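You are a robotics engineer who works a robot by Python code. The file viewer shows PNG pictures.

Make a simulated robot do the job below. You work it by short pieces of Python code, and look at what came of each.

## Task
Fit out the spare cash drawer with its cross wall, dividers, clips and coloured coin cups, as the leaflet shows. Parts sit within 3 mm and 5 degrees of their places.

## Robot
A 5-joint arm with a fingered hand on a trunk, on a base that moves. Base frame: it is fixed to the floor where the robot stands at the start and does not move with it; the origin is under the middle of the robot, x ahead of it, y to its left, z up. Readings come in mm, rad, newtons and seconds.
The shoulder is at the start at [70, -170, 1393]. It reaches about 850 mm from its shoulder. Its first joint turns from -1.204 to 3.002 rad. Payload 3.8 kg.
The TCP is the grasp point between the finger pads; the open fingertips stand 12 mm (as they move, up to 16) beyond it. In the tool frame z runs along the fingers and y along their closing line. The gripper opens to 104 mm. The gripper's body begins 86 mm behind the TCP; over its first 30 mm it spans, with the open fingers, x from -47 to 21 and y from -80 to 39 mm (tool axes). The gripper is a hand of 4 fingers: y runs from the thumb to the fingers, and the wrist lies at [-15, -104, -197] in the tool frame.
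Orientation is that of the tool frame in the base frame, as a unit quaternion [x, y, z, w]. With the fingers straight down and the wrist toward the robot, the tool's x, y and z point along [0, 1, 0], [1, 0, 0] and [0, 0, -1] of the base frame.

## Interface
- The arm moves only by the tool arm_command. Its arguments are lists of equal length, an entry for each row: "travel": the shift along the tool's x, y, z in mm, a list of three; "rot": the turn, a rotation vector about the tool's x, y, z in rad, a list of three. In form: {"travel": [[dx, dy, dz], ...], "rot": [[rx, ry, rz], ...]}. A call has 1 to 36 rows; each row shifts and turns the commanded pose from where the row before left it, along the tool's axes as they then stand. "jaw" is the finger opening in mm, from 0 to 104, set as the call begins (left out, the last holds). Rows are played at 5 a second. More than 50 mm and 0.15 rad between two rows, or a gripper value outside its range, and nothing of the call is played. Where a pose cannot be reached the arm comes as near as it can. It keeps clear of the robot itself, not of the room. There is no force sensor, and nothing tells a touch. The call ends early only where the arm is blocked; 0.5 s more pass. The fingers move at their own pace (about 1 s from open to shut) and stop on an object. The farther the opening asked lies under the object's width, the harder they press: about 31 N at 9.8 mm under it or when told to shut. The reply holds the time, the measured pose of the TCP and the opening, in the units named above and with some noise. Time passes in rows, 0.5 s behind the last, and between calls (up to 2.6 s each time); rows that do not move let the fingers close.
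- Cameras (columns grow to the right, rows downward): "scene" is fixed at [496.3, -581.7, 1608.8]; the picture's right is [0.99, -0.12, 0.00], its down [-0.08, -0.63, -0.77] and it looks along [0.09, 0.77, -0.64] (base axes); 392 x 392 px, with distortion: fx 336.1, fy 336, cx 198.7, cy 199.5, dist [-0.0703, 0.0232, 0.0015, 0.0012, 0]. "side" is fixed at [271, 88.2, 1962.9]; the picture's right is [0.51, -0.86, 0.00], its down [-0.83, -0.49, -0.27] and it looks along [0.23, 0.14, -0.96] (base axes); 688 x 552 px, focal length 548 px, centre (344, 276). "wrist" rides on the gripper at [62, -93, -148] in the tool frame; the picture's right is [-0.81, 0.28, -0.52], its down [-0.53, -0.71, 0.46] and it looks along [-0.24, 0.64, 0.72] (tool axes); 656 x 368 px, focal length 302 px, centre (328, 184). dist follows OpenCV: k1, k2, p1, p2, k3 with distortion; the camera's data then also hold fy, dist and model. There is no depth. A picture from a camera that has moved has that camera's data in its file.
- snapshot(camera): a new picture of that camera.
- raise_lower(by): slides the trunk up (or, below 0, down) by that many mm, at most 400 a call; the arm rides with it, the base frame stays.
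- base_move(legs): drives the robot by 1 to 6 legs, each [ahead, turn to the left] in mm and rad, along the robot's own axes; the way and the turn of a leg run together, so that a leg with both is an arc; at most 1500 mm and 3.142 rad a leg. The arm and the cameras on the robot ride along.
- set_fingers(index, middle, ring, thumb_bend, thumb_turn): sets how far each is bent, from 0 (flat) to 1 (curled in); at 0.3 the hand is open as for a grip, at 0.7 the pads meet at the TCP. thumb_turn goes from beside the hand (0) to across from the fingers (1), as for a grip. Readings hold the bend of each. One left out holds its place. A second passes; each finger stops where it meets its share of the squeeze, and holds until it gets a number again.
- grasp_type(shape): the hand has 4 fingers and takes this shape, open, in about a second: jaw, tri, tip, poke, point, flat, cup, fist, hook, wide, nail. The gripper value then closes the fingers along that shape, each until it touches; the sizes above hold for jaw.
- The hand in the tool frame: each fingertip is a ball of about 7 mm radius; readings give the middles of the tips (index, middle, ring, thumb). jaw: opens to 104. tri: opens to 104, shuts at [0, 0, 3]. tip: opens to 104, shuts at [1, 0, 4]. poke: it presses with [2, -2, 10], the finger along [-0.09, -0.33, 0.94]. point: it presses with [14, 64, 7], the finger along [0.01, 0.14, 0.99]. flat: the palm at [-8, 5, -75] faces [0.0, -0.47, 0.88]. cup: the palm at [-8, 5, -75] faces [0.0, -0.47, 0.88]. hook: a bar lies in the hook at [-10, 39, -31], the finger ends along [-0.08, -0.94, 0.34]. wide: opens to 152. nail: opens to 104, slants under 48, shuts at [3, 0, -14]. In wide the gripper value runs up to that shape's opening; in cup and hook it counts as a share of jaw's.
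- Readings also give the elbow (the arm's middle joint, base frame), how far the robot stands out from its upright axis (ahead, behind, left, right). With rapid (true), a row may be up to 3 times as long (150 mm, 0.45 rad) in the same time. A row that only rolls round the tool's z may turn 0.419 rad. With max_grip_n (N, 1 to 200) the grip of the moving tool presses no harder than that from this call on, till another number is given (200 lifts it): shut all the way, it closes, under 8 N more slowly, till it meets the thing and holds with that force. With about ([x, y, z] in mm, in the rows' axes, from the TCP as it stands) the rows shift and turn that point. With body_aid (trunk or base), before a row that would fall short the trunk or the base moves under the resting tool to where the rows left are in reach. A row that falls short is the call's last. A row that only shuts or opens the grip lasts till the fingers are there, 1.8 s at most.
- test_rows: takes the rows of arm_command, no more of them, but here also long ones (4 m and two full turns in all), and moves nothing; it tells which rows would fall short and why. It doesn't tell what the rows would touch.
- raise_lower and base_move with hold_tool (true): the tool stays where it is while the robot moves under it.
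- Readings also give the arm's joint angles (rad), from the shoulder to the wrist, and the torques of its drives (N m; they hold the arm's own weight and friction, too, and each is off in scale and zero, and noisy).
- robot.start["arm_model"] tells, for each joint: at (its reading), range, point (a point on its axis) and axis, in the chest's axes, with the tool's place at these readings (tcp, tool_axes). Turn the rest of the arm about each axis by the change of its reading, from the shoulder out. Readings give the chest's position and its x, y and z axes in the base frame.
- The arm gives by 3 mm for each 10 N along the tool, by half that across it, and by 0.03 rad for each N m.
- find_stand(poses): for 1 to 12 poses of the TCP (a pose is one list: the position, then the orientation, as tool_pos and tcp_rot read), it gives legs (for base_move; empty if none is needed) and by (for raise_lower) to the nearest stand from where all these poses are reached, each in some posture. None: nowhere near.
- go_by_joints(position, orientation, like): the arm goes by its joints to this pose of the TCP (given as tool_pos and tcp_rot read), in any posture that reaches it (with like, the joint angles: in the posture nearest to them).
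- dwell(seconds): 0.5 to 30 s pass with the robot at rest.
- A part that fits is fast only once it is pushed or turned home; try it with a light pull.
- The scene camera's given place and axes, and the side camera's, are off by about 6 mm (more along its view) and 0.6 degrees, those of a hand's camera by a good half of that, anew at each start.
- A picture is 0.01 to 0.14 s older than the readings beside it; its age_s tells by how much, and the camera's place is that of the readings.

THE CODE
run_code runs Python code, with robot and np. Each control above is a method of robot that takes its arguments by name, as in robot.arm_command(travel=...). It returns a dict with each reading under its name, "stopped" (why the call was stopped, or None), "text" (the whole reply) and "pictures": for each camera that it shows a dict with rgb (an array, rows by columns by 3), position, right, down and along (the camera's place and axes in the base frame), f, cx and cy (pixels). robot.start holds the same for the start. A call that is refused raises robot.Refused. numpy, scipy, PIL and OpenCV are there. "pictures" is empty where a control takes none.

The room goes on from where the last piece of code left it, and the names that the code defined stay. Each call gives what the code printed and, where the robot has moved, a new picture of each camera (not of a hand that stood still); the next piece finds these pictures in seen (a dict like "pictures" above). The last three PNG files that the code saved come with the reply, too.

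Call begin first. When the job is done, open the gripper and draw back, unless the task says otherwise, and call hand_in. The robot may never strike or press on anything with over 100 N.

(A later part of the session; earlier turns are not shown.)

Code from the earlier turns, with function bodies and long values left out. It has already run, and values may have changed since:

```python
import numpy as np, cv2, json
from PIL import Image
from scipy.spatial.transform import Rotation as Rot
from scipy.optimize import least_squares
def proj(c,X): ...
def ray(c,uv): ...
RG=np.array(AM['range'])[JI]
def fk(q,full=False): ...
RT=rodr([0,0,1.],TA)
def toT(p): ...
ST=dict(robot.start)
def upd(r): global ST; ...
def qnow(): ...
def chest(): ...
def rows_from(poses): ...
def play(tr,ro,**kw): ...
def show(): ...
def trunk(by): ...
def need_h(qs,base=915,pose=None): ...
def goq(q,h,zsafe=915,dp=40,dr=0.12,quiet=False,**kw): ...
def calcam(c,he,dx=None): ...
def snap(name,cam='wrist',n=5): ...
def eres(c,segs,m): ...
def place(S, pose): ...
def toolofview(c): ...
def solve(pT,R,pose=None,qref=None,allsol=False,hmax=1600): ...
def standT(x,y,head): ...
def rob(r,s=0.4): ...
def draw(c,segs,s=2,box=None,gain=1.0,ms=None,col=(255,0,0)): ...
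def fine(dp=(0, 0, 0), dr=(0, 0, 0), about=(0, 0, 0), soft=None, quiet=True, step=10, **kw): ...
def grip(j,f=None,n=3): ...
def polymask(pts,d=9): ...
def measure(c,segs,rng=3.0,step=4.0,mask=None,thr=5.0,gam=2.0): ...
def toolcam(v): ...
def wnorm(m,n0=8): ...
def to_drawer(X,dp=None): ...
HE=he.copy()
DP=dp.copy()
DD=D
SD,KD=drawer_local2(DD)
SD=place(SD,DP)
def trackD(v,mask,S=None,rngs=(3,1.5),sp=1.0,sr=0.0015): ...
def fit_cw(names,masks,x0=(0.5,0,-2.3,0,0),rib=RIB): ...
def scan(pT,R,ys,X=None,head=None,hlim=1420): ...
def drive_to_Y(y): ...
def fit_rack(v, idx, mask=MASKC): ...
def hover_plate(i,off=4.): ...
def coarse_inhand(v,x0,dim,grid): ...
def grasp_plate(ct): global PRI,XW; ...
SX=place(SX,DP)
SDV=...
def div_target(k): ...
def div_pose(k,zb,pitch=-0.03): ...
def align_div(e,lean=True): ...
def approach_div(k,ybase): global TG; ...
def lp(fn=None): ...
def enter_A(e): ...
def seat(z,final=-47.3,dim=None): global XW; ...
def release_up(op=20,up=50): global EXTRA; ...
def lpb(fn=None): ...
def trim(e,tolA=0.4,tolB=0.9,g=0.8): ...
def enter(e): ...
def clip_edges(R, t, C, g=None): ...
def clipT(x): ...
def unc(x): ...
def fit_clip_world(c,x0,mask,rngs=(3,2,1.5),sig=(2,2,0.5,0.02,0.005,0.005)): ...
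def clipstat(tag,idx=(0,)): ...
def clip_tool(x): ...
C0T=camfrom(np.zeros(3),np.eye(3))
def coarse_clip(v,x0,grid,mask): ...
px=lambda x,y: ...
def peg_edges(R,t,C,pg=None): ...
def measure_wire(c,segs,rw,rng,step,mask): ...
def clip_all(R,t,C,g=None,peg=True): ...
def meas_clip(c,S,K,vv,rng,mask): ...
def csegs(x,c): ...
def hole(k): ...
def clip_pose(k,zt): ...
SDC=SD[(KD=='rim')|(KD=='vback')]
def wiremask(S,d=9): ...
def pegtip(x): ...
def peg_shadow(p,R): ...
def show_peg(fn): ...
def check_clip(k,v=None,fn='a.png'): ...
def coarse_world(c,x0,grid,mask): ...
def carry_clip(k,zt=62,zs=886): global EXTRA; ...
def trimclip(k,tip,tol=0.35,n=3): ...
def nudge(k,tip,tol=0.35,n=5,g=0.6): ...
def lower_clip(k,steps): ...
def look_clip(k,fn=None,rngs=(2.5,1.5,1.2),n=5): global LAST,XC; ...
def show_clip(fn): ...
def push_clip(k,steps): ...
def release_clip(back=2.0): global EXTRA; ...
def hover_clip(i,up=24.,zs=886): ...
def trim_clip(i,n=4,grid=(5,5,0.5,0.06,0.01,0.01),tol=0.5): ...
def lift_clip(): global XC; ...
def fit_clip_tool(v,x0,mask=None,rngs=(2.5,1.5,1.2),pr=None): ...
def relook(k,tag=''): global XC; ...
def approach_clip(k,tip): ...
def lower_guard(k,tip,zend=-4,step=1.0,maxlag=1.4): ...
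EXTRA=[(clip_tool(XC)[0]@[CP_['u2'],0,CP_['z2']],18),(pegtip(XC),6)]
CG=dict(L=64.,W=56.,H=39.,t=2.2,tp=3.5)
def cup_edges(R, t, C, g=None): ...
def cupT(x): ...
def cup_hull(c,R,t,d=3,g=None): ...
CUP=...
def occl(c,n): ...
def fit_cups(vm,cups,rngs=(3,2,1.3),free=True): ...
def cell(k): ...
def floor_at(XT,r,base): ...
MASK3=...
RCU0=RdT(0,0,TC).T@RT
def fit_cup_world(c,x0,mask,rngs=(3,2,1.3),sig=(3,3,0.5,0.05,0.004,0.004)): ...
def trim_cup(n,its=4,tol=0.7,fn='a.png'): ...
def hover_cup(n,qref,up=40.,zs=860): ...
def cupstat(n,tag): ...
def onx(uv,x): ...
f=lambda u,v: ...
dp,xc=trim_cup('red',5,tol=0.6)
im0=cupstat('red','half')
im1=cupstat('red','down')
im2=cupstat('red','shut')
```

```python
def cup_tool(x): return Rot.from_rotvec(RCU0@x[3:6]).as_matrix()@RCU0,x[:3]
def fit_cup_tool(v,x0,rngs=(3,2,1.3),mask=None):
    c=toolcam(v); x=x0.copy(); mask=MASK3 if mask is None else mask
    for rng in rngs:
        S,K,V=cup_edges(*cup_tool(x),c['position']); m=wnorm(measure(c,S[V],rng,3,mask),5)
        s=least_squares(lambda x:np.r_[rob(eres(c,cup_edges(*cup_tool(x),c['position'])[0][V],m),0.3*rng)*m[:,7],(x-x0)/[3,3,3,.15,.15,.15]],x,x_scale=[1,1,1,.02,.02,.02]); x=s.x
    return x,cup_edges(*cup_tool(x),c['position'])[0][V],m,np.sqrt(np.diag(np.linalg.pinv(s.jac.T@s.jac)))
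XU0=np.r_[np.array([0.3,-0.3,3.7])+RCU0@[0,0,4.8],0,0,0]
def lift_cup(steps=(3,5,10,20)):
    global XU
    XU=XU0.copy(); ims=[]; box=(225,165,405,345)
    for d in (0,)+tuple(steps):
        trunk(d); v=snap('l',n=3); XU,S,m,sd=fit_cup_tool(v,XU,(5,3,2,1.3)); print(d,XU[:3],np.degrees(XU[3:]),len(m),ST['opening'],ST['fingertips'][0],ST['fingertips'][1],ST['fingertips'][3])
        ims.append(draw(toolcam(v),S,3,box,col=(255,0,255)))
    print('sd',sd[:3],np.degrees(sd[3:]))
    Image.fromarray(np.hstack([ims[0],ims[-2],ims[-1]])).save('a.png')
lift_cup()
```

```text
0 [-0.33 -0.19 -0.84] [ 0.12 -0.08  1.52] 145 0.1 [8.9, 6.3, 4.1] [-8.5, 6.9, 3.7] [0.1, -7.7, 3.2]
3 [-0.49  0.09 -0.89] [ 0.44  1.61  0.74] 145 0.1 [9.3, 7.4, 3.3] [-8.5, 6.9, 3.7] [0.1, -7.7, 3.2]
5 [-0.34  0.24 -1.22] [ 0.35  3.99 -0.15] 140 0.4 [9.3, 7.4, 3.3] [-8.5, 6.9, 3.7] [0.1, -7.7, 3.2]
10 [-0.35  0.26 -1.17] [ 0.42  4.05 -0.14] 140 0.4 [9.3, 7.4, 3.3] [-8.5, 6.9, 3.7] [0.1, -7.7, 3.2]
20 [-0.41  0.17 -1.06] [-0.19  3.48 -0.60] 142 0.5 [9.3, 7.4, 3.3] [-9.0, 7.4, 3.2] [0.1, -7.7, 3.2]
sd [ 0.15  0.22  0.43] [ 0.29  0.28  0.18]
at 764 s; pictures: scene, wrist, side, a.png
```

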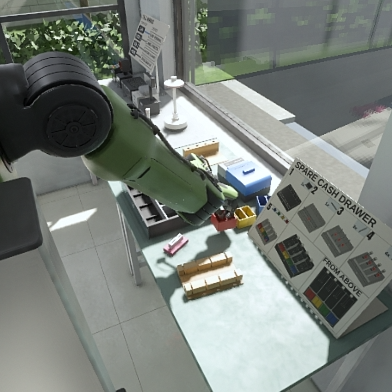

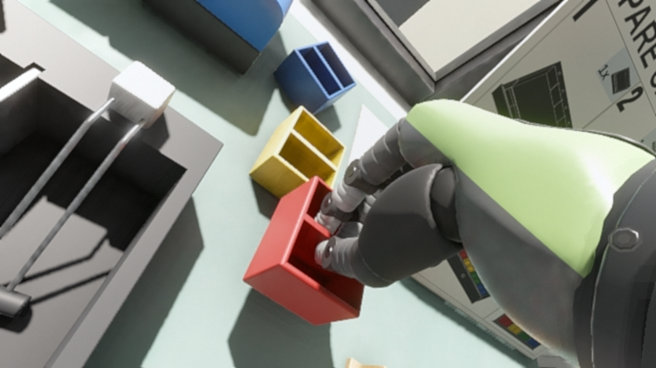

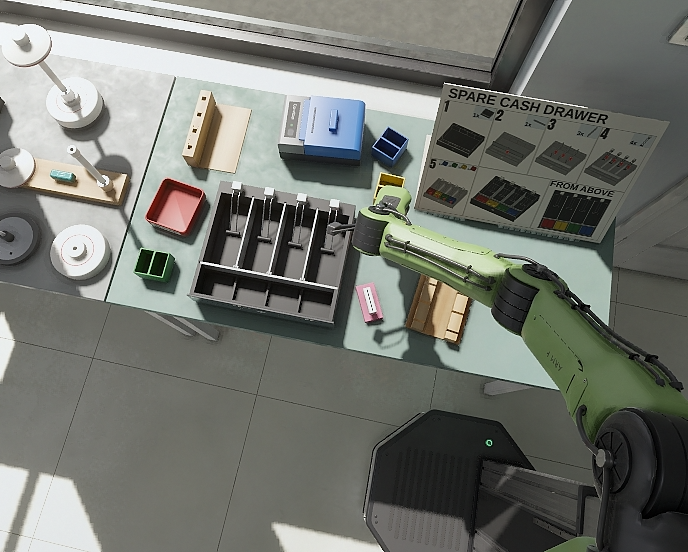

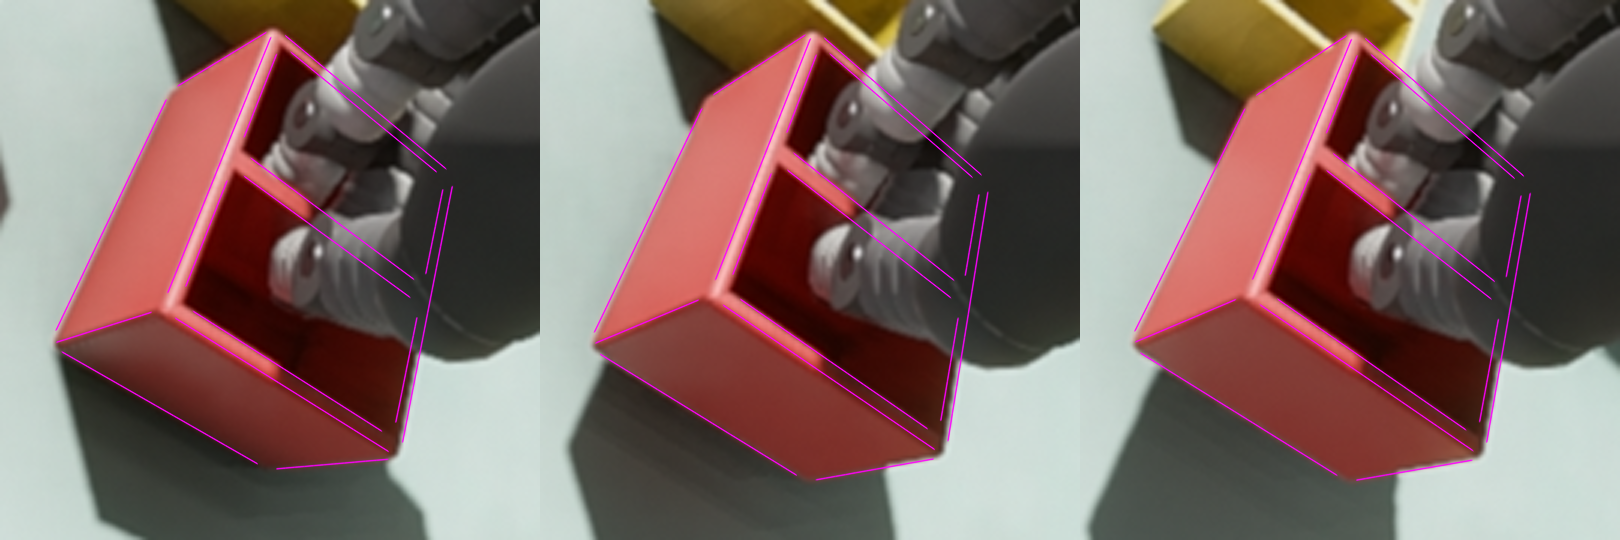

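```python
def cupbot(x): R,t=cup_tool(x); return t+R@[0,0,-CG['H']]
def cup_pose(k,zb):
    Rw=RT@Rot.from_euler('Z',np.pi/2+DP[3]).as_matrix(); Rc_,t=cup_tool(XU); R=Rw@Rc_.T
    return toT(place(cell(k)+[0,0,zb],DP))-toT(R@cupbot(XU)),R
def uppath(q0,q1,up,n=16,w=3.0):
    qs=[np.array(q0)]; u0=fk(q0)[1]@up; u1=fk(q1)[1]@up
    def f(z):
        Q=np.vstack([q0,z.reshape(-1,5),q1]); r=[np.diff(Q,axis=0).ravel()*np.sqrt(n),np.diff(Q,2,axis=0).ravel()*n*0.5]
        for i,q in enumerate(Q[1:-1]): s=(i+1)/n; r.append(w*(fk(q)[1]@up-((1-s)*u0+s*u1))[:2])
        return np.concatenate(r)
    z0=np.array([q0+(q1-q0)*s for s in np.linspace(0,1,n+1)[1:-1]]); lo=np.tile(np.maximum(RG[:,0]+.08,[-9,0.55,-9,-9,-9]),n-1); hi=np.tile(RG[:,1]-.08,n-1)
    z=least_squares(f,np.clip(z0.ravel(),lo+1e-4,hi-1e-4),bounds=(lo,hi),max_nfev=40).x
    return np.vstack([q0,z.reshape(-1,5),q1])
def set_extra():
    global EXTRA
    R,t=cup_tool(XU); EXTRA=[(t+R@[a*18,b*14,-25],24) for a in (1,-1) for b in (1,-1)]
set_extra()
pT,R=cup_pose(0,62); ps=standT(131,pT[1]-430,90.15); q,h=solve(pT,R,ps,qref=np.array([-1,2.05,2.05,-0.62,1.97])); print(q,h)
up=cup_tool(XU)[0][:,2]; q0=qnow()
for nm,Q in (('lin',np.array([q0+(q-q0)*s for s in np.linspace(0,1,17)])),('up',uppath(q0,q,up))):
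    print(nm,np.round([np.degrees(np.arccos((fk(a)[1]@up)[2])) for a in Q]),need_h(Q,890,ps))
for a in Q: print(np.round(a,2),np.round(toT(ps[0]+ps[1]@fk(a)[0])-[0,0,ps[0][2]]))
print(RG)
```

```text
[-0.91  1.97  2.11 -0.69  1.86] 1277.7360227524732
code145:22: RuntimeWarning: invalid value encountered in arccos
  print(nm,np.round([np.degrees(np.arccos((fk(a)[1]@up)[2])) for a in Q]),need_h(Q,890,ps))
lin [  3.00   3.00   8.00  12.00  16.00  20.00  22.00  24.00  25.00  25.00  24.00  22.00  20.00  16.00  11.00   6.00    nan] 1507.1352821667883
up [ 3.00  2.00  2.00  1.00  1.00  1.00  1.00  1.00  1.00  1.00  2.00  2.00  2.00  1.00  1.00  1.00   nan] 1528.5542989262622
[ 0.11  0.66  1.03 -1.32  1.47] [ 715.00  220.00 -568.00]
[ 0.00  0.67  1.12 -1.27  1.48] [ 712.00  199.00 -579.00]
[-0.11  0.68  1.20 -1.21  1.50] [ 708.00  178.00 -587.00]
[-0.22  0.70  1.28 -1.16  1.51] [ 704.00  158.00 -590.00]
[-0.32  0.74  1.36 -1.11  1.52] [ 702.00  140.00 -588.00]
[-0.42  0.78  1.43 -1.06  1.54] [ 701.00  127.00 -581.00]
[-0.52  0.83  1.51 -1.01  1.56] [ 700.00  120.00 -569.00]
[-0.60  0.90  1.59 -0.96  1.58] [ 699.00  120.00 -553.00]
[-0.68  0.99  1.66 -0.92  1.60] [ 695.00  127.00 -534.00]
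[-0.75  1.08  1.72 -0.88  1.63] [ 689.00  141.00 -513.00]
[-0.81  1.19  1.79 -0.84  1.66] [ 678.00  161.00 -492.00]
[-0.85  1.31  1.85 -0.81  1.69] [ 663.00  185.00 -471.00]
[-0.88  1.43  1.91 -0.78  1.72] [ 642.00  213.00 -449.00]
[-0.90  1.56  1.96 -0.75  1.75] [ 617.00  240.00 -427.00]
[-0.91  1.69  2.01 -0.73  1.79] [ 588.00  267.00 -406.00]
[-0.92  1.83  2.06 -0.71  1.83] [ 555.00  290.00 -385.00]
[-0.91  1.97  2.11 -0.69  1.86] [ 521.00  307.00 -367.00]
[[-1.15  2.97]
 [-0.40  2.57]
 [ 0.03  2.51]
 [-2.01  2.01]
 [-3.00  3.00]]
at 764 s; pictures: none, as the robot has not moved
```

```python
def uppath(q0,q1,up,n=16,w=3.0,zmin=-555):
    u0=fk(q0)[1]@up; u1=fk(q1)[1]@up; zmin=min(zmin,fk(q0)[0][2],fk(q1)[0][2])
    def f(z):
        Q=np.vstack([q0,z.reshape(-1,5),q1]); r=[np.diff(Q,axis=0).ravel()*np.sqrt(n),np.diff(Q,2,axis=0).ravel()*n*0.5]
        for i,q in enumerate(Q[1:-1]):
            s=(i+1)/n; p,R=fk(q); r.append(np.r_[w*(R@up-((1-s)*u0+s*u1))[:2],0.05*max(0,zmin-p[2])])
        return np.concatenate(r)
    z0=np.array([q0+(q1-q0)*s for s in np.linspace(0,1,n+1)[1:-1]]); lo=np.tile(np.maximum(RG[:,0]+.08,[-9,0.55,-9,-9,-9]),n-1); hi=np.tile(RG[:,1]-.08,n-1)
    z=least_squares(f,np.clip(z0.ravel(),lo+1e-4,hi-1e-4),bounds=(lo,hi),max_nfev=40).x
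    return np.vstack([q0,z.reshape(-1,5),q1])
def playQ(Q,N=34):
    s=np.linspace(0,1,N+1); s=0.35*s+0.65*(1-np.cos(np.pi*s))/2; u=np.linspace(0,1,len(Q))
    qs=np.stack([np.interp(s,u,Q[:,j]) for j in range(5)],1); tr,ro=rows_from([fk(a) for a in qs])
    print('rows',len(tr),'max',np.linalg.norm(tr,axis=1).max(),np.linalg.norm(ro,axis=1).max()); play(tr,ro)
    if np.abs(qnow()-Q[-1]).max()>0.05: show(); raise ValueError('not at q')
Q=uppath(qnow(),q,up); print(np.round([np.degrees(np.arccos(min(1,(fk(a)[1]@up)[2]))) for a in Q]),need_h(Q,860))
pc,Rc=chest()
for a in Q[::2]: print(np.round(a,2),np.round(toT(pc+Rc@fk(a)[0])+[0,0,1480-pc[2]]))
assert need_h(Q,860)<1480
trunk(1482-pc[2]); playQ(Q); show()
v=snap('l',n=3); XU,S,m,sd=fit_cup_tool(v,XU,(5,3,2,1.3)); print(XU[:3],np.degrees(XU[3:])); Image.fromarray(draw(toolcam(v),S,3,(225,165,405,345),col=(255,0,255))).save('a.png')
```

```text
[ 3.00  2.00  1.00  1.00  1.00  1.00  1.00  1.00  1.00  1.00  2.00  2.00  2.00  1.00  1.00  1.00  0.00] 1477.4731996796654
[ 0.11  0.66  1.03 -1.32  1.47] [716.00 -32.00 911.00]
[-0.09  0.71  1.22 -1.23  1.48] [719.00 -58.00 911.00]
[-0.30  0.76  1.39 -1.13  1.50] [709.00 -90.00 911.00]
[-0.51  0.85  1.55 -1.03  1.53] [ 699.00 -115.00  923.00]
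[-0.68  1.00  1.69 -0.93  1.58] [ 690.00 -114.00  953.00]
[-0.80  1.20  1.81 -0.85  1.64] [672.00 -85.00 992.00]
[-0.88  1.43  1.92 -0.79  1.71] [ 638.00  -37.00 1033.00]
[-0.91  1.70  2.02 -0.73  1.78] [  587.00    16.00  1075.00]
[-0.91  1.97  2.11 -0.69  1.86] [  523.00    56.00  1113.00]
rows 34 max 22.4926017336469 0.07376212335934275
tcpT [  522.81    55.22  1116.50] yawT 90.19 zaxis [ 165   62 -984] open 0.4 chestT [ 131.37 -375.58 1483.40] headT 90.14 q [-0.913, 1.958, 2.105, -0.677, 1.861]
[-0.76  0.20 -1.61] [-0.52  3.44  0.33]
at 772 s; pictures: scene, wrist, side, a.png
```

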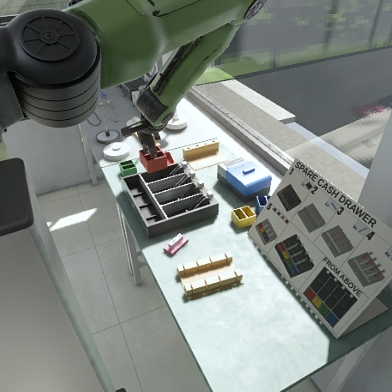

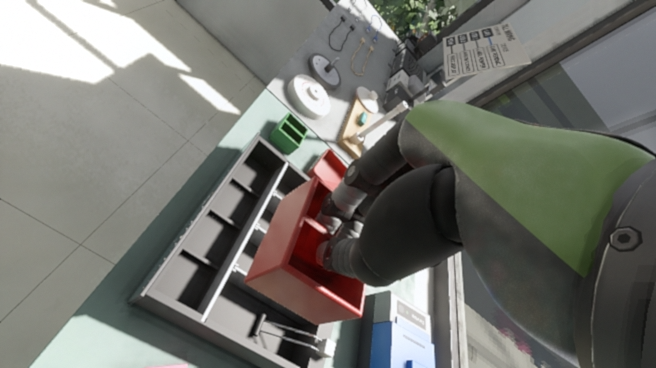

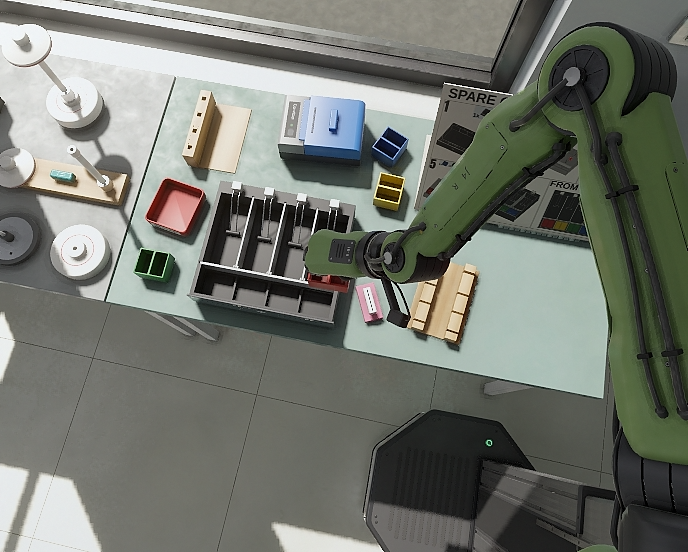

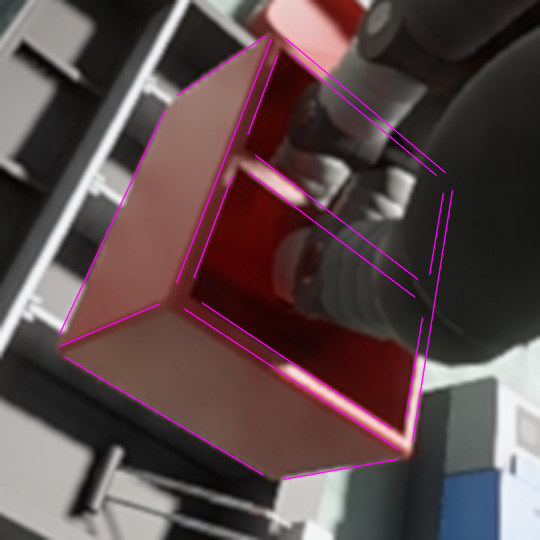

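```python
pT,R=cup_pose(0,72); drive_to_Y(pT[1]-430)
q,h=solve(pT,R,qref=qnow()); print(q,h); goq(q,h,zsafe=862); upd(robot.dwell(seconds=0.7))
v=snap('w',n=5); XU,S,m,sd=fit_cup_tool(v,XU,(3,2,1.3)); print(XU[:3],np.degrees(XU[3:]))
c=calcam(v,HE); print(set(KD),len(SD),len(SDV),len(SDC),len(SX))
Image.fromarray(draw(c,SD,3,(0,0,420,368),col=(0,255,255))).save('a.png'); Image.fromarray(draw(c,SDC,3,(0,0,420,368),col=(0,255,255))).save('b.png'); Image.fromarray(draw(c,[],3,(0,0,420,368),gain=0.7)).save('c.png')
```

```text
[-0.91  1.93  2.13 -0.71  1.84] 1291.4239446209795
tcpT [ 521.42  302.83  919.20] yawT 89.11 zaxis [ 166   56 -984] open 0.4 chestT [ 131.89 -118.03 1291.00] headT 90.15 q [-0.915, 1.932, 2.128, -0.71, 1.847]
[-0.67  0.58 -1.18] [-0.59  3.72 -0.20]
{np.str_('grid1'), np.str_('grid'), np.str_('floor'), np.str_('rim'), np.str_('vslot'), np.str_('vback')} 87 95 57 36
at 778 s; pictures: scene, wrist, side, a.png, b.png, c.png
```

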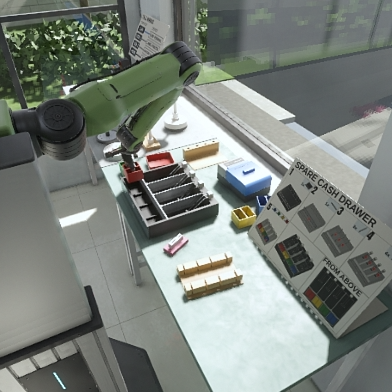

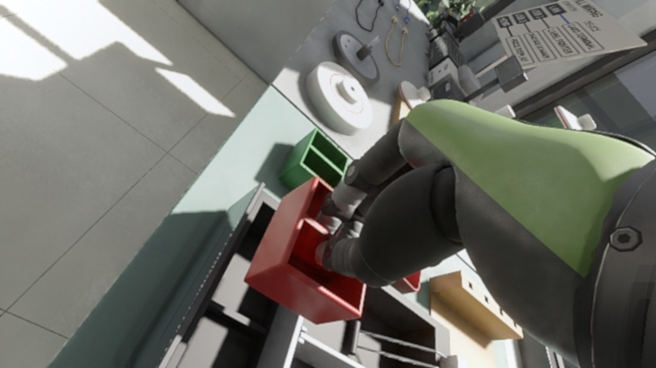

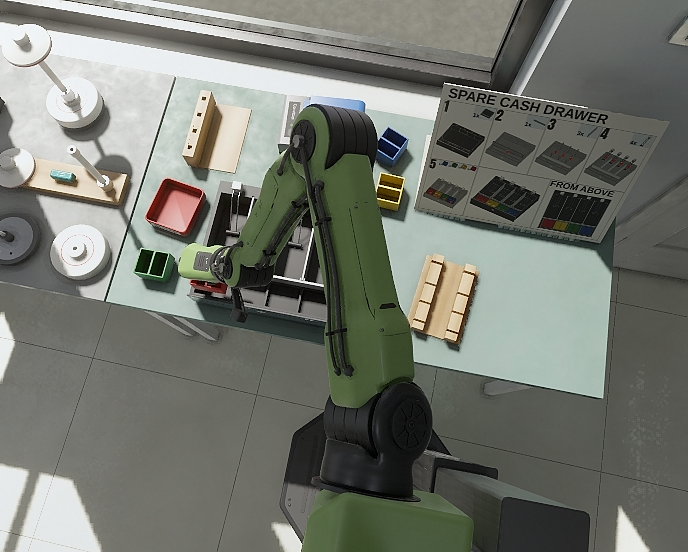

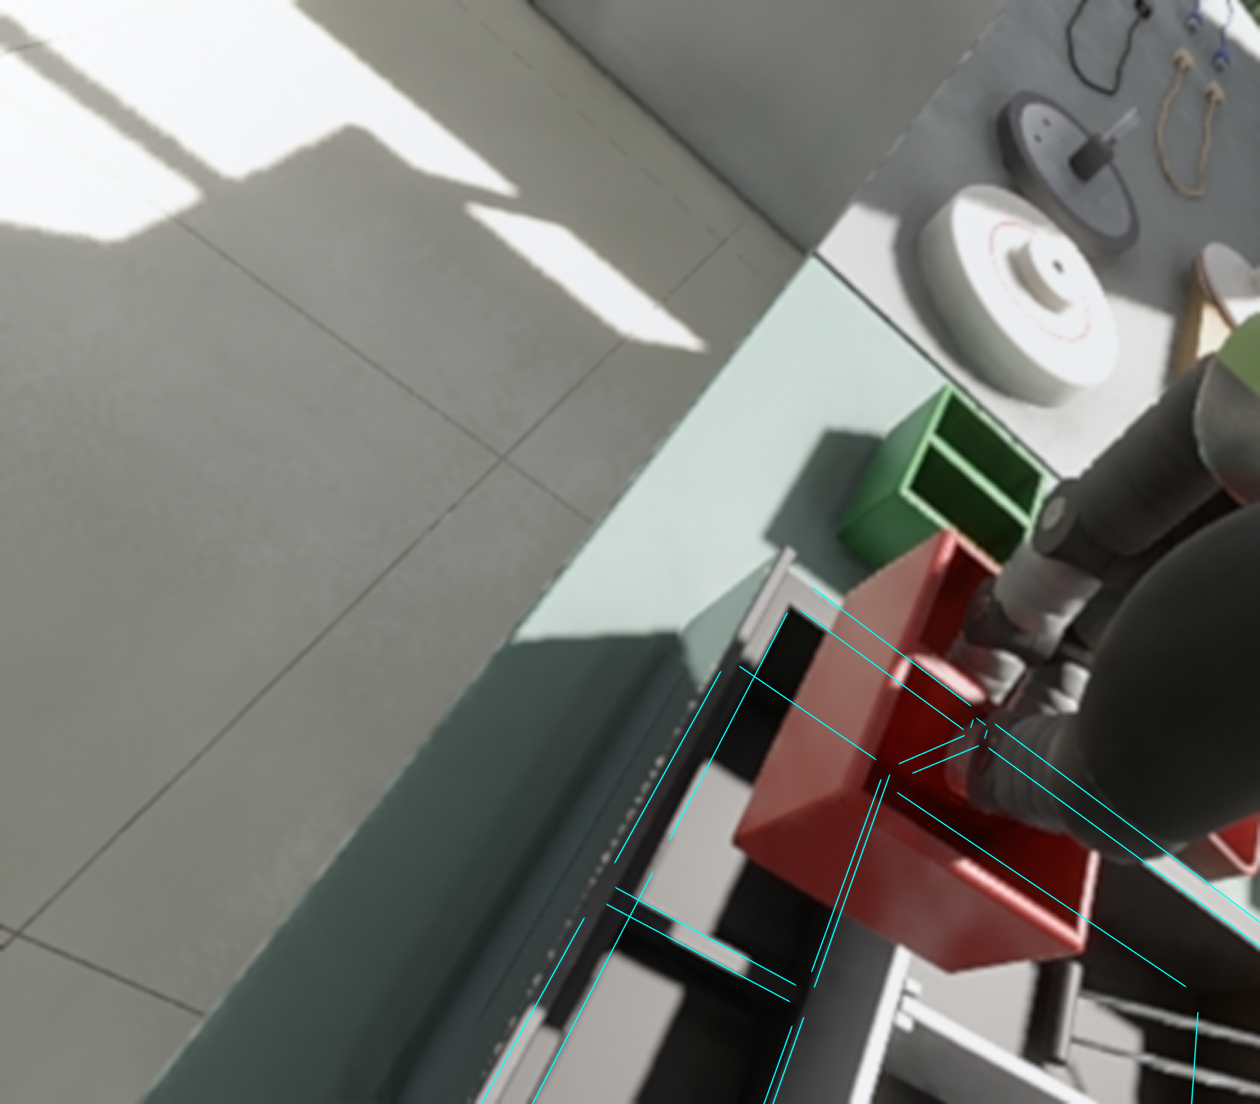

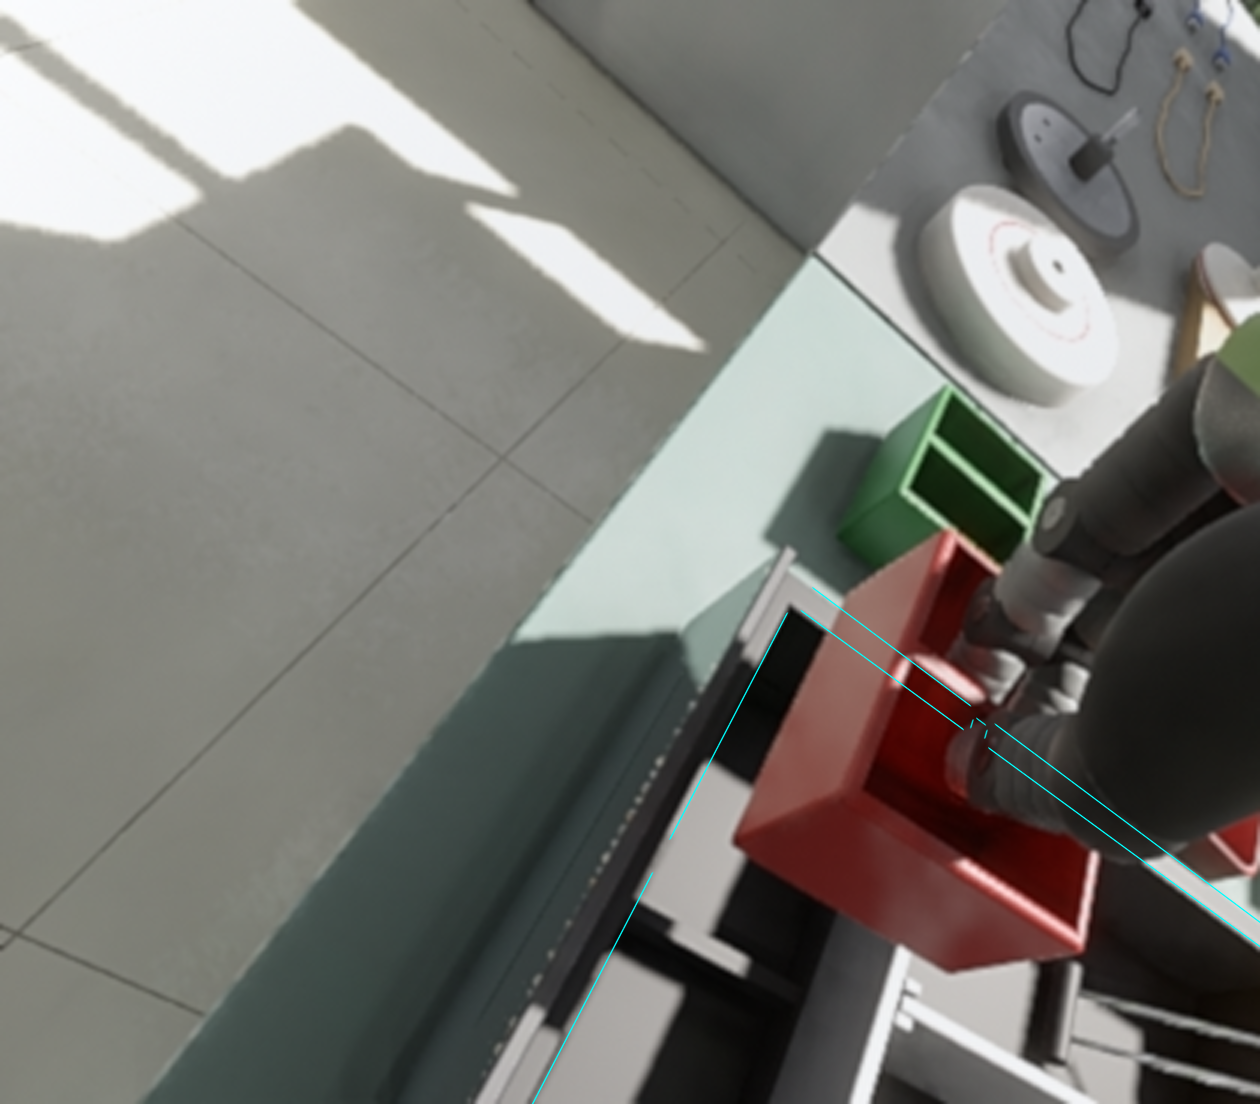

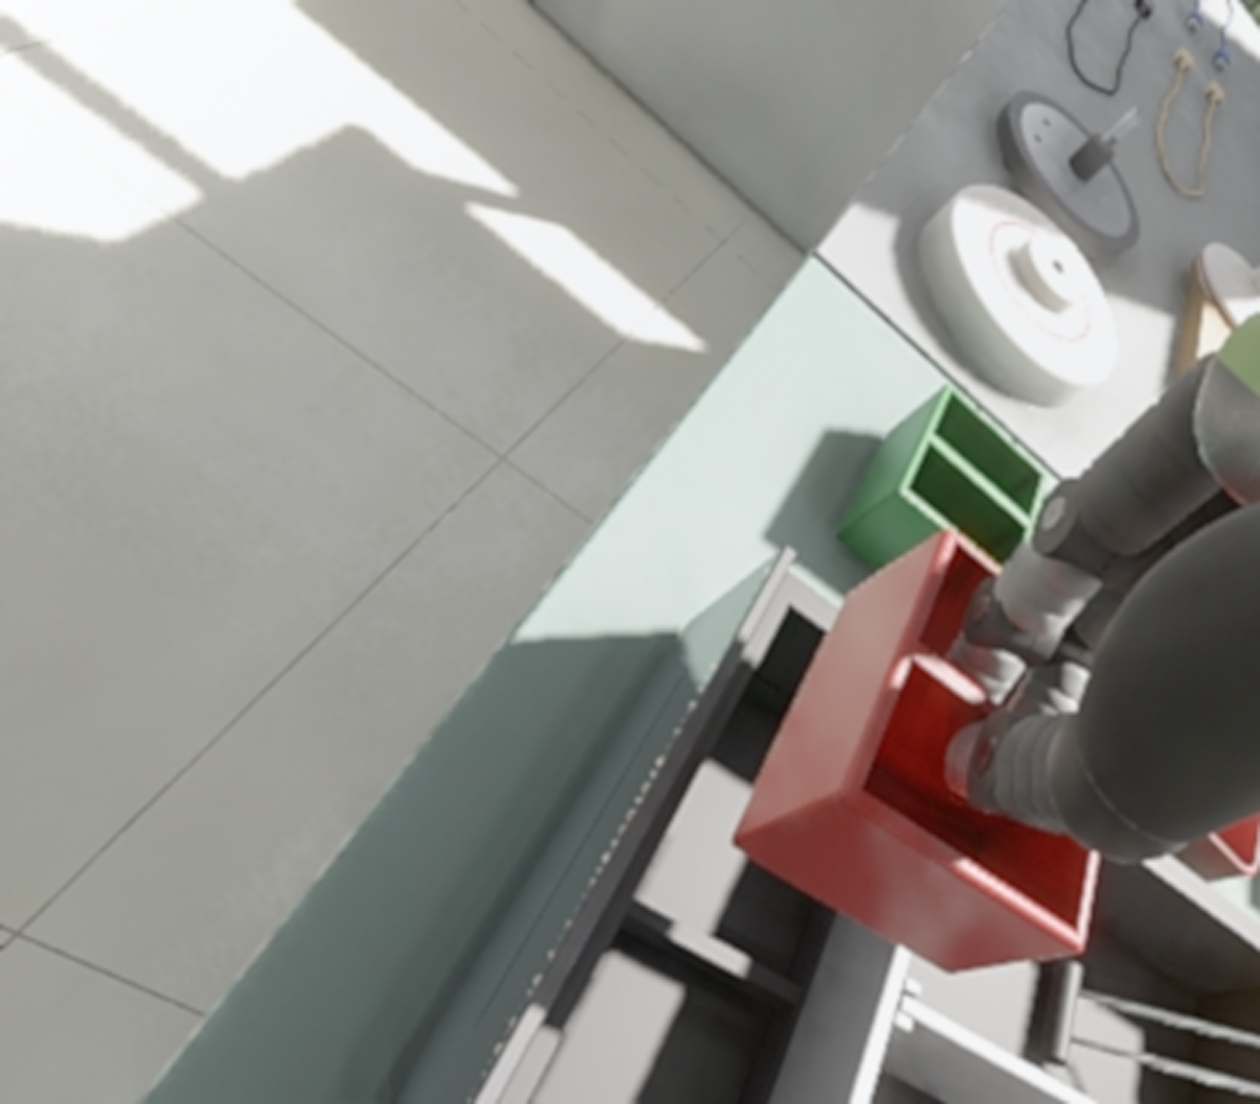

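```python
SF=SD[np.isin(KD,['rim','grid'])]; SEATED={}
def look_cup(k,fn=None,n=4,rngs=(3,2,1.3)):
    global XU,LAST
    v=snap('w',n=n); p0,R0=toolofview(v); c0=calcam(v,HE)
    # hide the part of the cup that lies behind the drawer's front wall or a neighbour
    hide=polymask(np.clip(proj(c0,place(np.array([[DD['xf']+1,-150,0],[DD['xf']+1,165,0],[DD['xf']-40,165,0],[DD['xf']-40,-150,0]]) if False else np.array([[DD['xf']+1,cell(k)[1]-70,0],[DD['xf']+1,cell(k)[1]+90,0],[DD['xf']-40,cell(k)[1]+90,0],[DD['xf']-40,cell(k)[1]-70,0]]),DP)),-3000,3000),3)
    if k==3: hide|=polymask(np.clip(proj(c0,place(np.array([[DD['xf']-10,-DD['wi']+1,0],[-160,-DD['wi']+1,0],[-160,-DD['wi']-25,0],[DD['xf']-10,-DD['wi']-25,0]]),DP)),-3000,3000),3)
    low=to_drawer(p0+R0@cupbot(XU))[2]<0
    XU,S,m,sd=fit_cup_tool(v,XU,rngs,MASK3|(hide if low else 0)); Rc_,t=cup_tool(XU)
    mask=MASK3|cup_hull(C0T,Rc_,t,7)
    for j,xs in SEATED.items(): mask=mask|cup_hull(c0,*cupT(xs),3)
    p,R,c,md,dd=trackD(v,mask,SF)
    b=to_drawer(p+R@cupbot(XU))-cell(k); Rw=RT@Rot.from_euler('Z',np.pi/2+DP[3]).as_matrix(); dr=toT(Rot.from_matrix(Rw@(R@Rc_).T).as_rotvec())
    print('inhand',XU[:3],np.degrees(XU[3:]),len(m),'| bot',b,'turn',np.degrees(dr),'| d',dd[:3],len(md),ST['joint torques'][:4])
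    LAST=dict(p=p,R=R,c=c,v=v,dr=dr,S=S,md=md)
    if fn: Image.fromarray(show_cup()).save(fn)
    return b
def show_cup(s=4,box=(185,150,385,368)):
    c=LAST['c']; a=draw(c,[],s,box,0.75); b=draw(c,LAST['p']+LAST['S']@LAST['R'].T,s,box,0.75,col=(255,0,255)); g=draw(c,SF,s,box,0.75,ms=LAST['md'],col=(0,255,255)); mm=(g!=a).any(-1); b[mm]=g[mm]; return np.hstack([a,b])
def trim_in(k,b,tol=0.45,n=4,rtol=0.7):
    for it in range(n):
        dr=LAST['dr']; big=abs(dr[2])>np.radians(rtol) or np.abs(dr[:2]).max()>np.radians(1.6*rtol)
        if np.abs(b[:2]).max()<tol and not big: break
        g=0.9 if np.abs(b[:2]).max()>2 else 0.6
        fine((-g*b[0],-g*b[1],0),dr*big*0.9,about=cupbot(XU)); b=look_cup(k)
    return b
b=look_cup(0); b=trim_in(0,b,0.8,3); trunk(52-b[2]); b=look_cup(0,'a.png')
```

```text
inhand [-0.68  0.59 -1.16] [-0.57  3.73 -0.21] 132 | bot [ 0.62 -4.73 72.30] turn [ 0.34  0.10  0.62] | d [ 0.61 -0.02  0.68] 94 [8.2, 7.29, 0.26, 0.27]
inhand [-0.71  0.60 -1.04] [-0.54  3.79 -0.25] 130 | bot [ 0.31 -0.68 72.35] turn [ 0.38  0.05  0.64] | d [ 0.42 -0.51  1.04] 92 [9.19, 7.76, -0.01, 0.41]
inhand [-0.98  0.73 -0.94] [-0.60  4.09  0.23] 131 | bot [ 0.29 -0.62 52.38] turn [ 0.75  0.18  0.13] | d [ 1.19 -0.83  0.20] 89 [8.22, 6.72, 0.39, -0.13]
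at 780 s; pictures: scene, wrist, side, a.png
```

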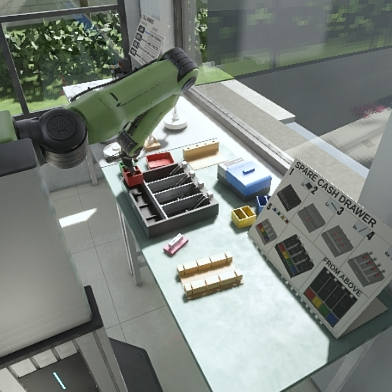

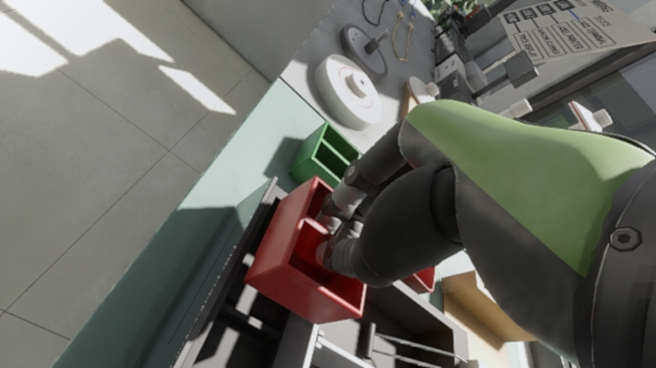

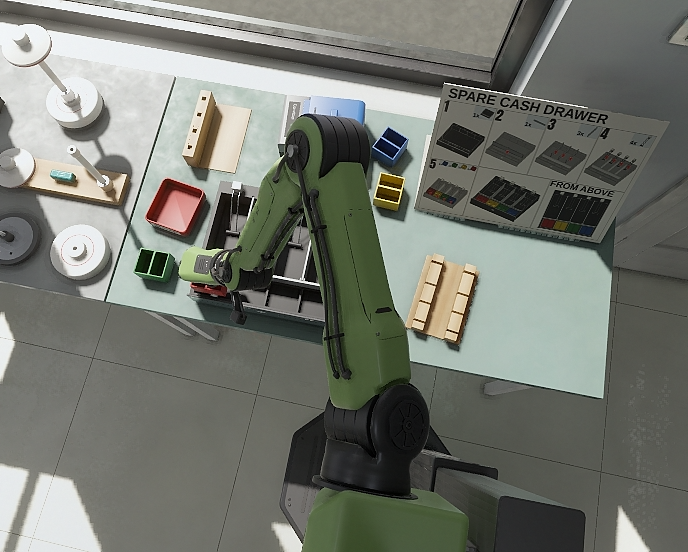

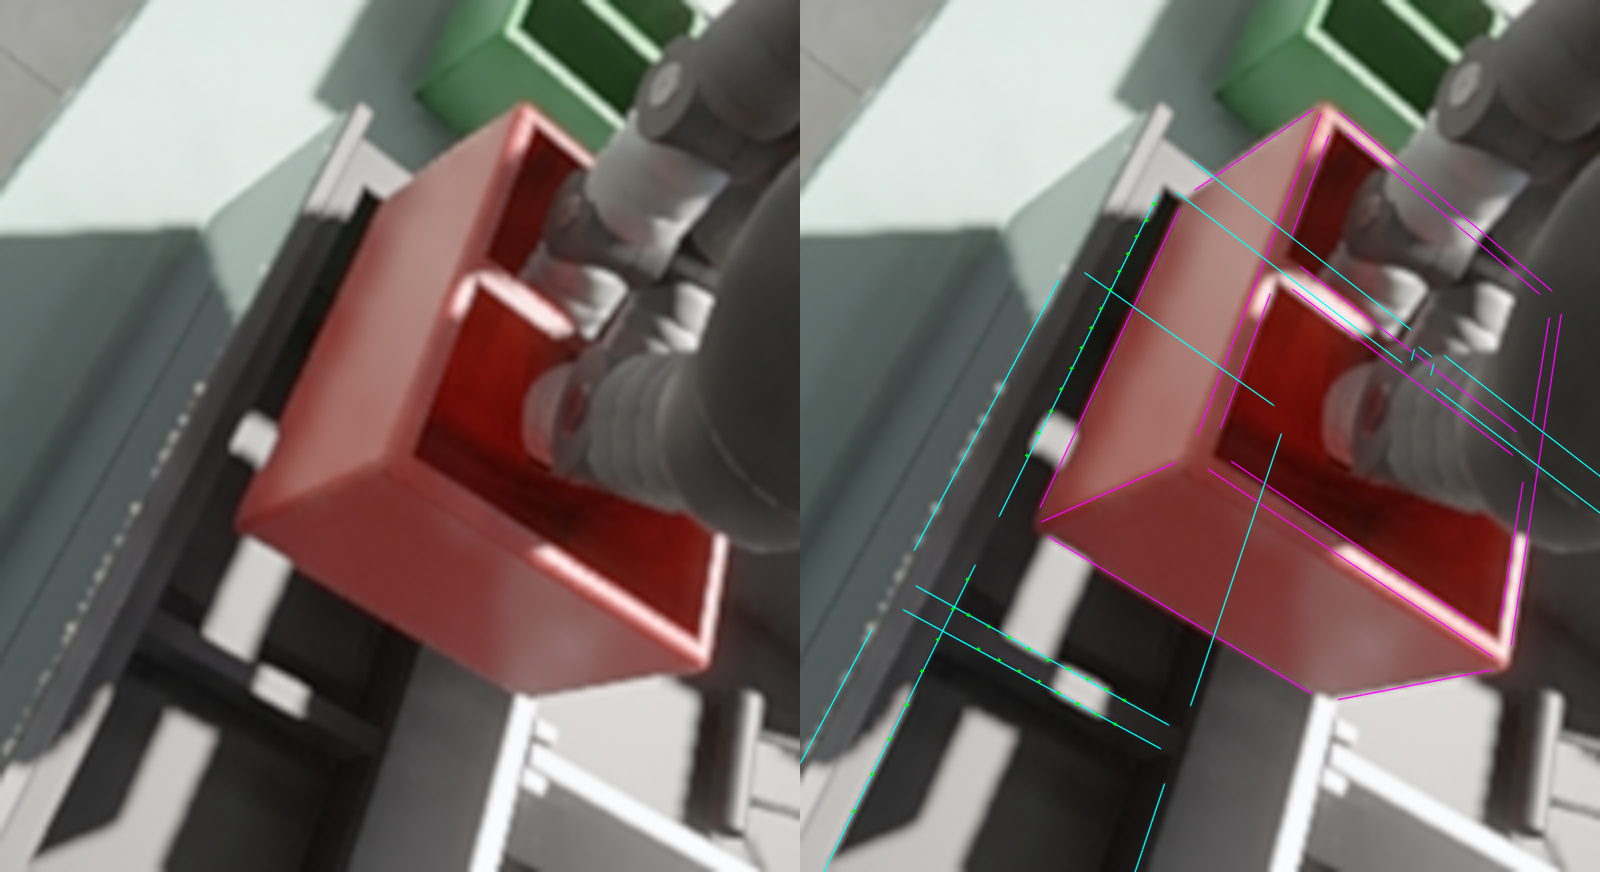

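```python
for z in (44,30,15):
    trunk(z-b[2]); b=look_cup(0)
b=trim_in(0,b,0.4,4); Image.fromarray(show_cup()).save('a.png')
```

```text
inhand [-0.97  0.73 -0.91] [-0.42  4.22  0.23] 109 | bot [ 0.31 -0.86 43.49] turn [ 0.97 -0.03  0.11] | d [ 0.26 -0.51  0.52] 72 [9.24, 6.69, 0.2, -0.22]
inhand [-1.08  0.69 -0.85] [-0.49  4.03  0.41] 99 | bot [ 0.47 -0.07 29.19] turn [ 0.52  0.15 -0.04] | d [ 0.36  0.20  0.66] 65 [8.69, 6.68, 0.27, -0.11]
inhand [-0.66  0.06 -1.69] [-0.62  3.00  0.24] 95 | bot [-0.50 -0.05 16.33] turn [-0.32  0.26  0.18] | d [-0.36  0.36  0.19] 62 [8.39, 6.93, 0.29, -0.17]
inhand [-0.77  0.17 -1.43] [-0.77  3.04  0.20] 97 | bot [ 0.26 -0.05 15.81] turn [-0.32  0.34  0.26] | d [-0.04  0.03  0.25] 63 [9.05, 6.83, 0.11, -0.47]
at 784 s; pictures: scene, wrist, side, a.png
```

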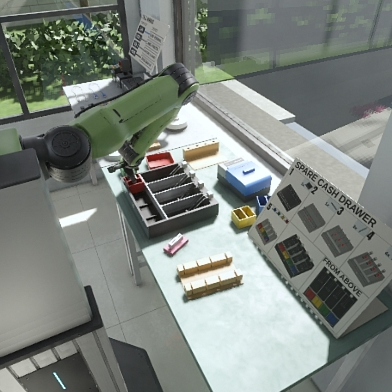

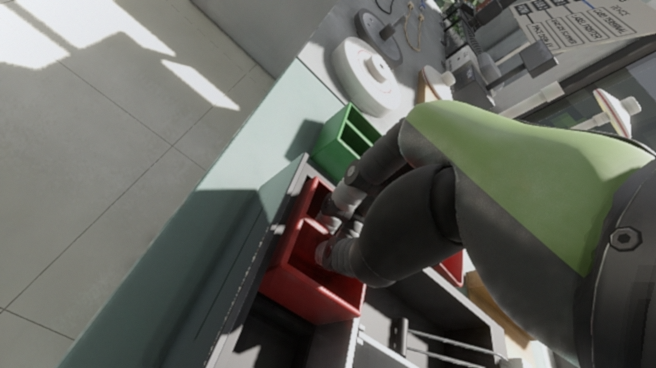

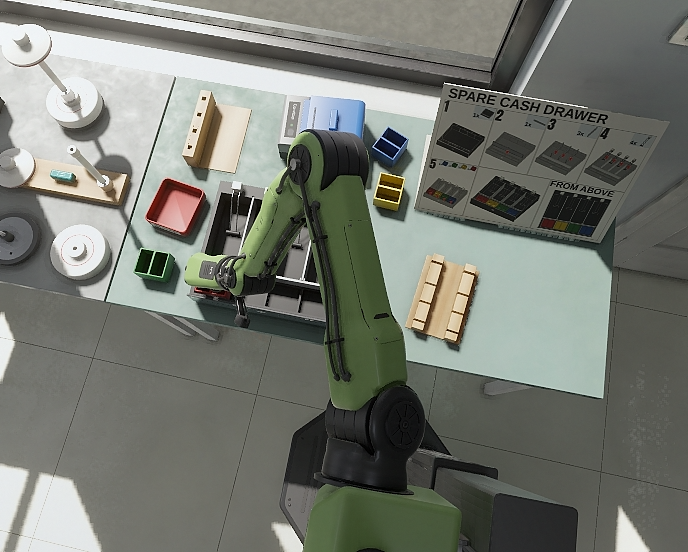

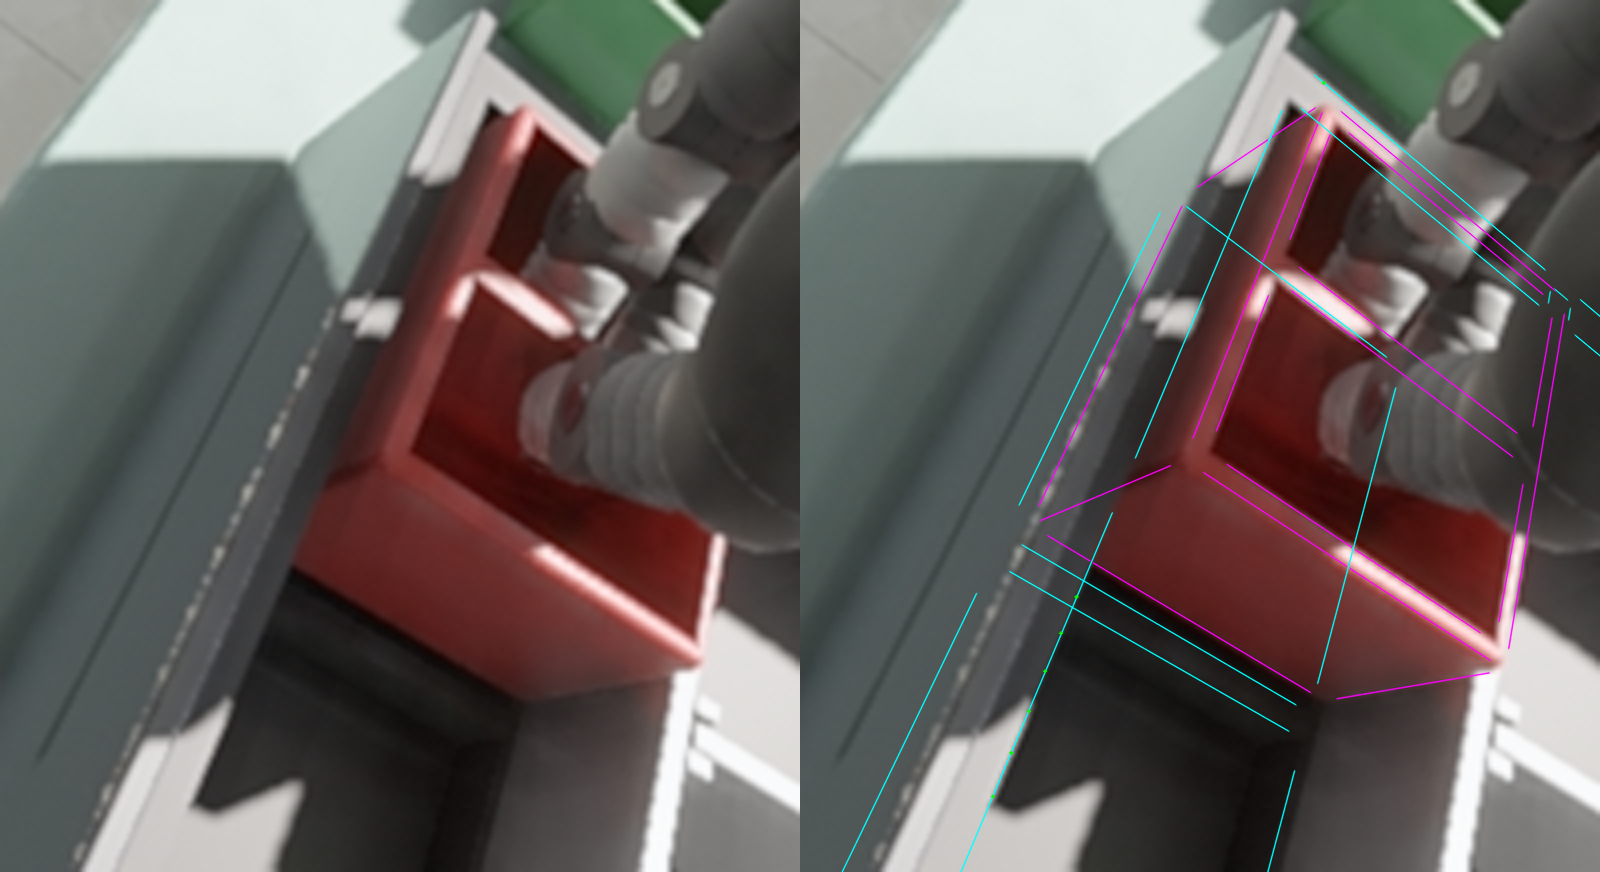

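```python
def lower_cup(k,b,zend=-0.3,step=2.0,maxlag=2.2):
    lag=0; ims=[]
    while b[2]>zend:
        z0=b[2]; st=step if b[2]>2.5 else 1.2; trunk(-st); b=look_cup(k,n=3); lag=max(0,lag+st-(z0-b[2])); print('    lag %.1f'%lag,'tcp',to_drawer(LAST['p'])-cell(k))
        if lag>maxlag: print('STOPPED'); break
    Image.fromarray(show_cup()).save('a.png'); return b
b=lower_cup(0,b)
```

```text
inhand [-0.71  0.05 -1.98] [-1.44  3.04  0.30] 95 | bot [ 1.15 -0.39 13.74] turn [-0.42  0.96  0.17] | d [ 0.44  0.36  0.54] 61 [9.38, 8.09, 0.1, 0.51]
    lag 0.0 tcp [ 0.11 -0.61 51.06]
inhand [-0.73  0.07 -1.97] [-1.47  2.94  0.30] 94 | bot [ 1.61 -0.58 13.29] turn [-0.36  0.97  0.11] | d [ 0.29 -0.31  0.60] 60 [8.05, 7.59, 0.09, -0.12]
    lag 1.5 tcp [ 0.55 -0.77 50.62]
inhand [-0.79  0.14 -1.71] [-1.42  3.27  0.14] 77 | bot [ 0.80  0.14  9.79] turn [-0.10  0.96  0.27] | d [ 0.26  0.05  0.66] 57 [8.37, 7.55, 0.33, 0.31]
    lag 0.0 tcp [-0.35  0.04 47.37]
inhand [-0.68  0.09 -1.40] [-0.20  3.43  0.13] 80 | bot [ 0.29  0.19  6.96] turn [ 0.06 -0.23  0.29] | d [ 0.10 -0.48  0.49] 53 [9.19, 7.83, 0.32, 0.34]
    lag 0.0 tcp [  0.01   0.24  44.86]
inhand [-0.74  0.13 -1.31] [ 0.15  3.37  0.39] 79 | bot [ 0.34 -0.62  6.26] turn [ 0.12 -0.64  0.07] | d [ 0.04  0.24  0.25] 55 [8.22, 7.69, 0.3, -0.08]
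    lag 1.3 tcp [ 0.26 -0.58 44.24]
inhand [-0.61 -0.00 -1.51] [ 0.40  3.37  0.33] 59 | bot [-0.26 -1.05  4.11] turn [-0.07 -0.93  0.06] | d [ 0.98  0.45  0.18] 53 [9.05, 7.89, 0.1, -0.04]
    lag 1.2 tcp [ 0.03 -0.99 41.92]
inhand [-0.69  0.05 -1.39] [ 0.49  3.26  0.46] 59 | bot [ 0.22 -0.05  1.99] turn [-0.11 -0.97 -0.07] | d [-0.29 -0.25  0.62] 47 [8.05, 6.37, 0.09, -0.24]
    lag 1.0 tcp [ 0.43 -0.08 39.90]
inhand [-0.81  0.11 -1.39] [ 1.16  3.62  0.55] 57 | bot [-0.07 -0.82  1.41] turn [ 0.42 -1.69 -0.17] | d [ 0.81 -0.20  0.57] 43 [8.29, 7.64, 0.23, -0.63]
    lag 1.6 tcp [ 0.52 -0.54 39.28]
inhand [-0.43 -0.08 -1.93] [ 0.52  3.94  0.79] 43 | bot [-0.31 -0.46  0.15] turn [ 0.50 -0.96 -0.41] | d [ 0.40 -0.30  0.72] 42 [7.53, 7.75, 0.3, -0.46]
    lag 1.6 tcp [  0.24   0.09  37.58]
inhand [-0.41 -0.29 -2.53] [ 0.77  4.11  0.95] 44 | bot [-0.74 -1.23  0.32] turn [ 0.79 -1.16 -0.51] | d [ 0.40 -0.18  0.70] 40 [6.81, 6.9, 0.14, -0.17]
    lag 3.0 tcp [ 0.08 -0.25 37.17]
STOPPED
at 790 s; pictures: scene, wrist, side, a.png
```

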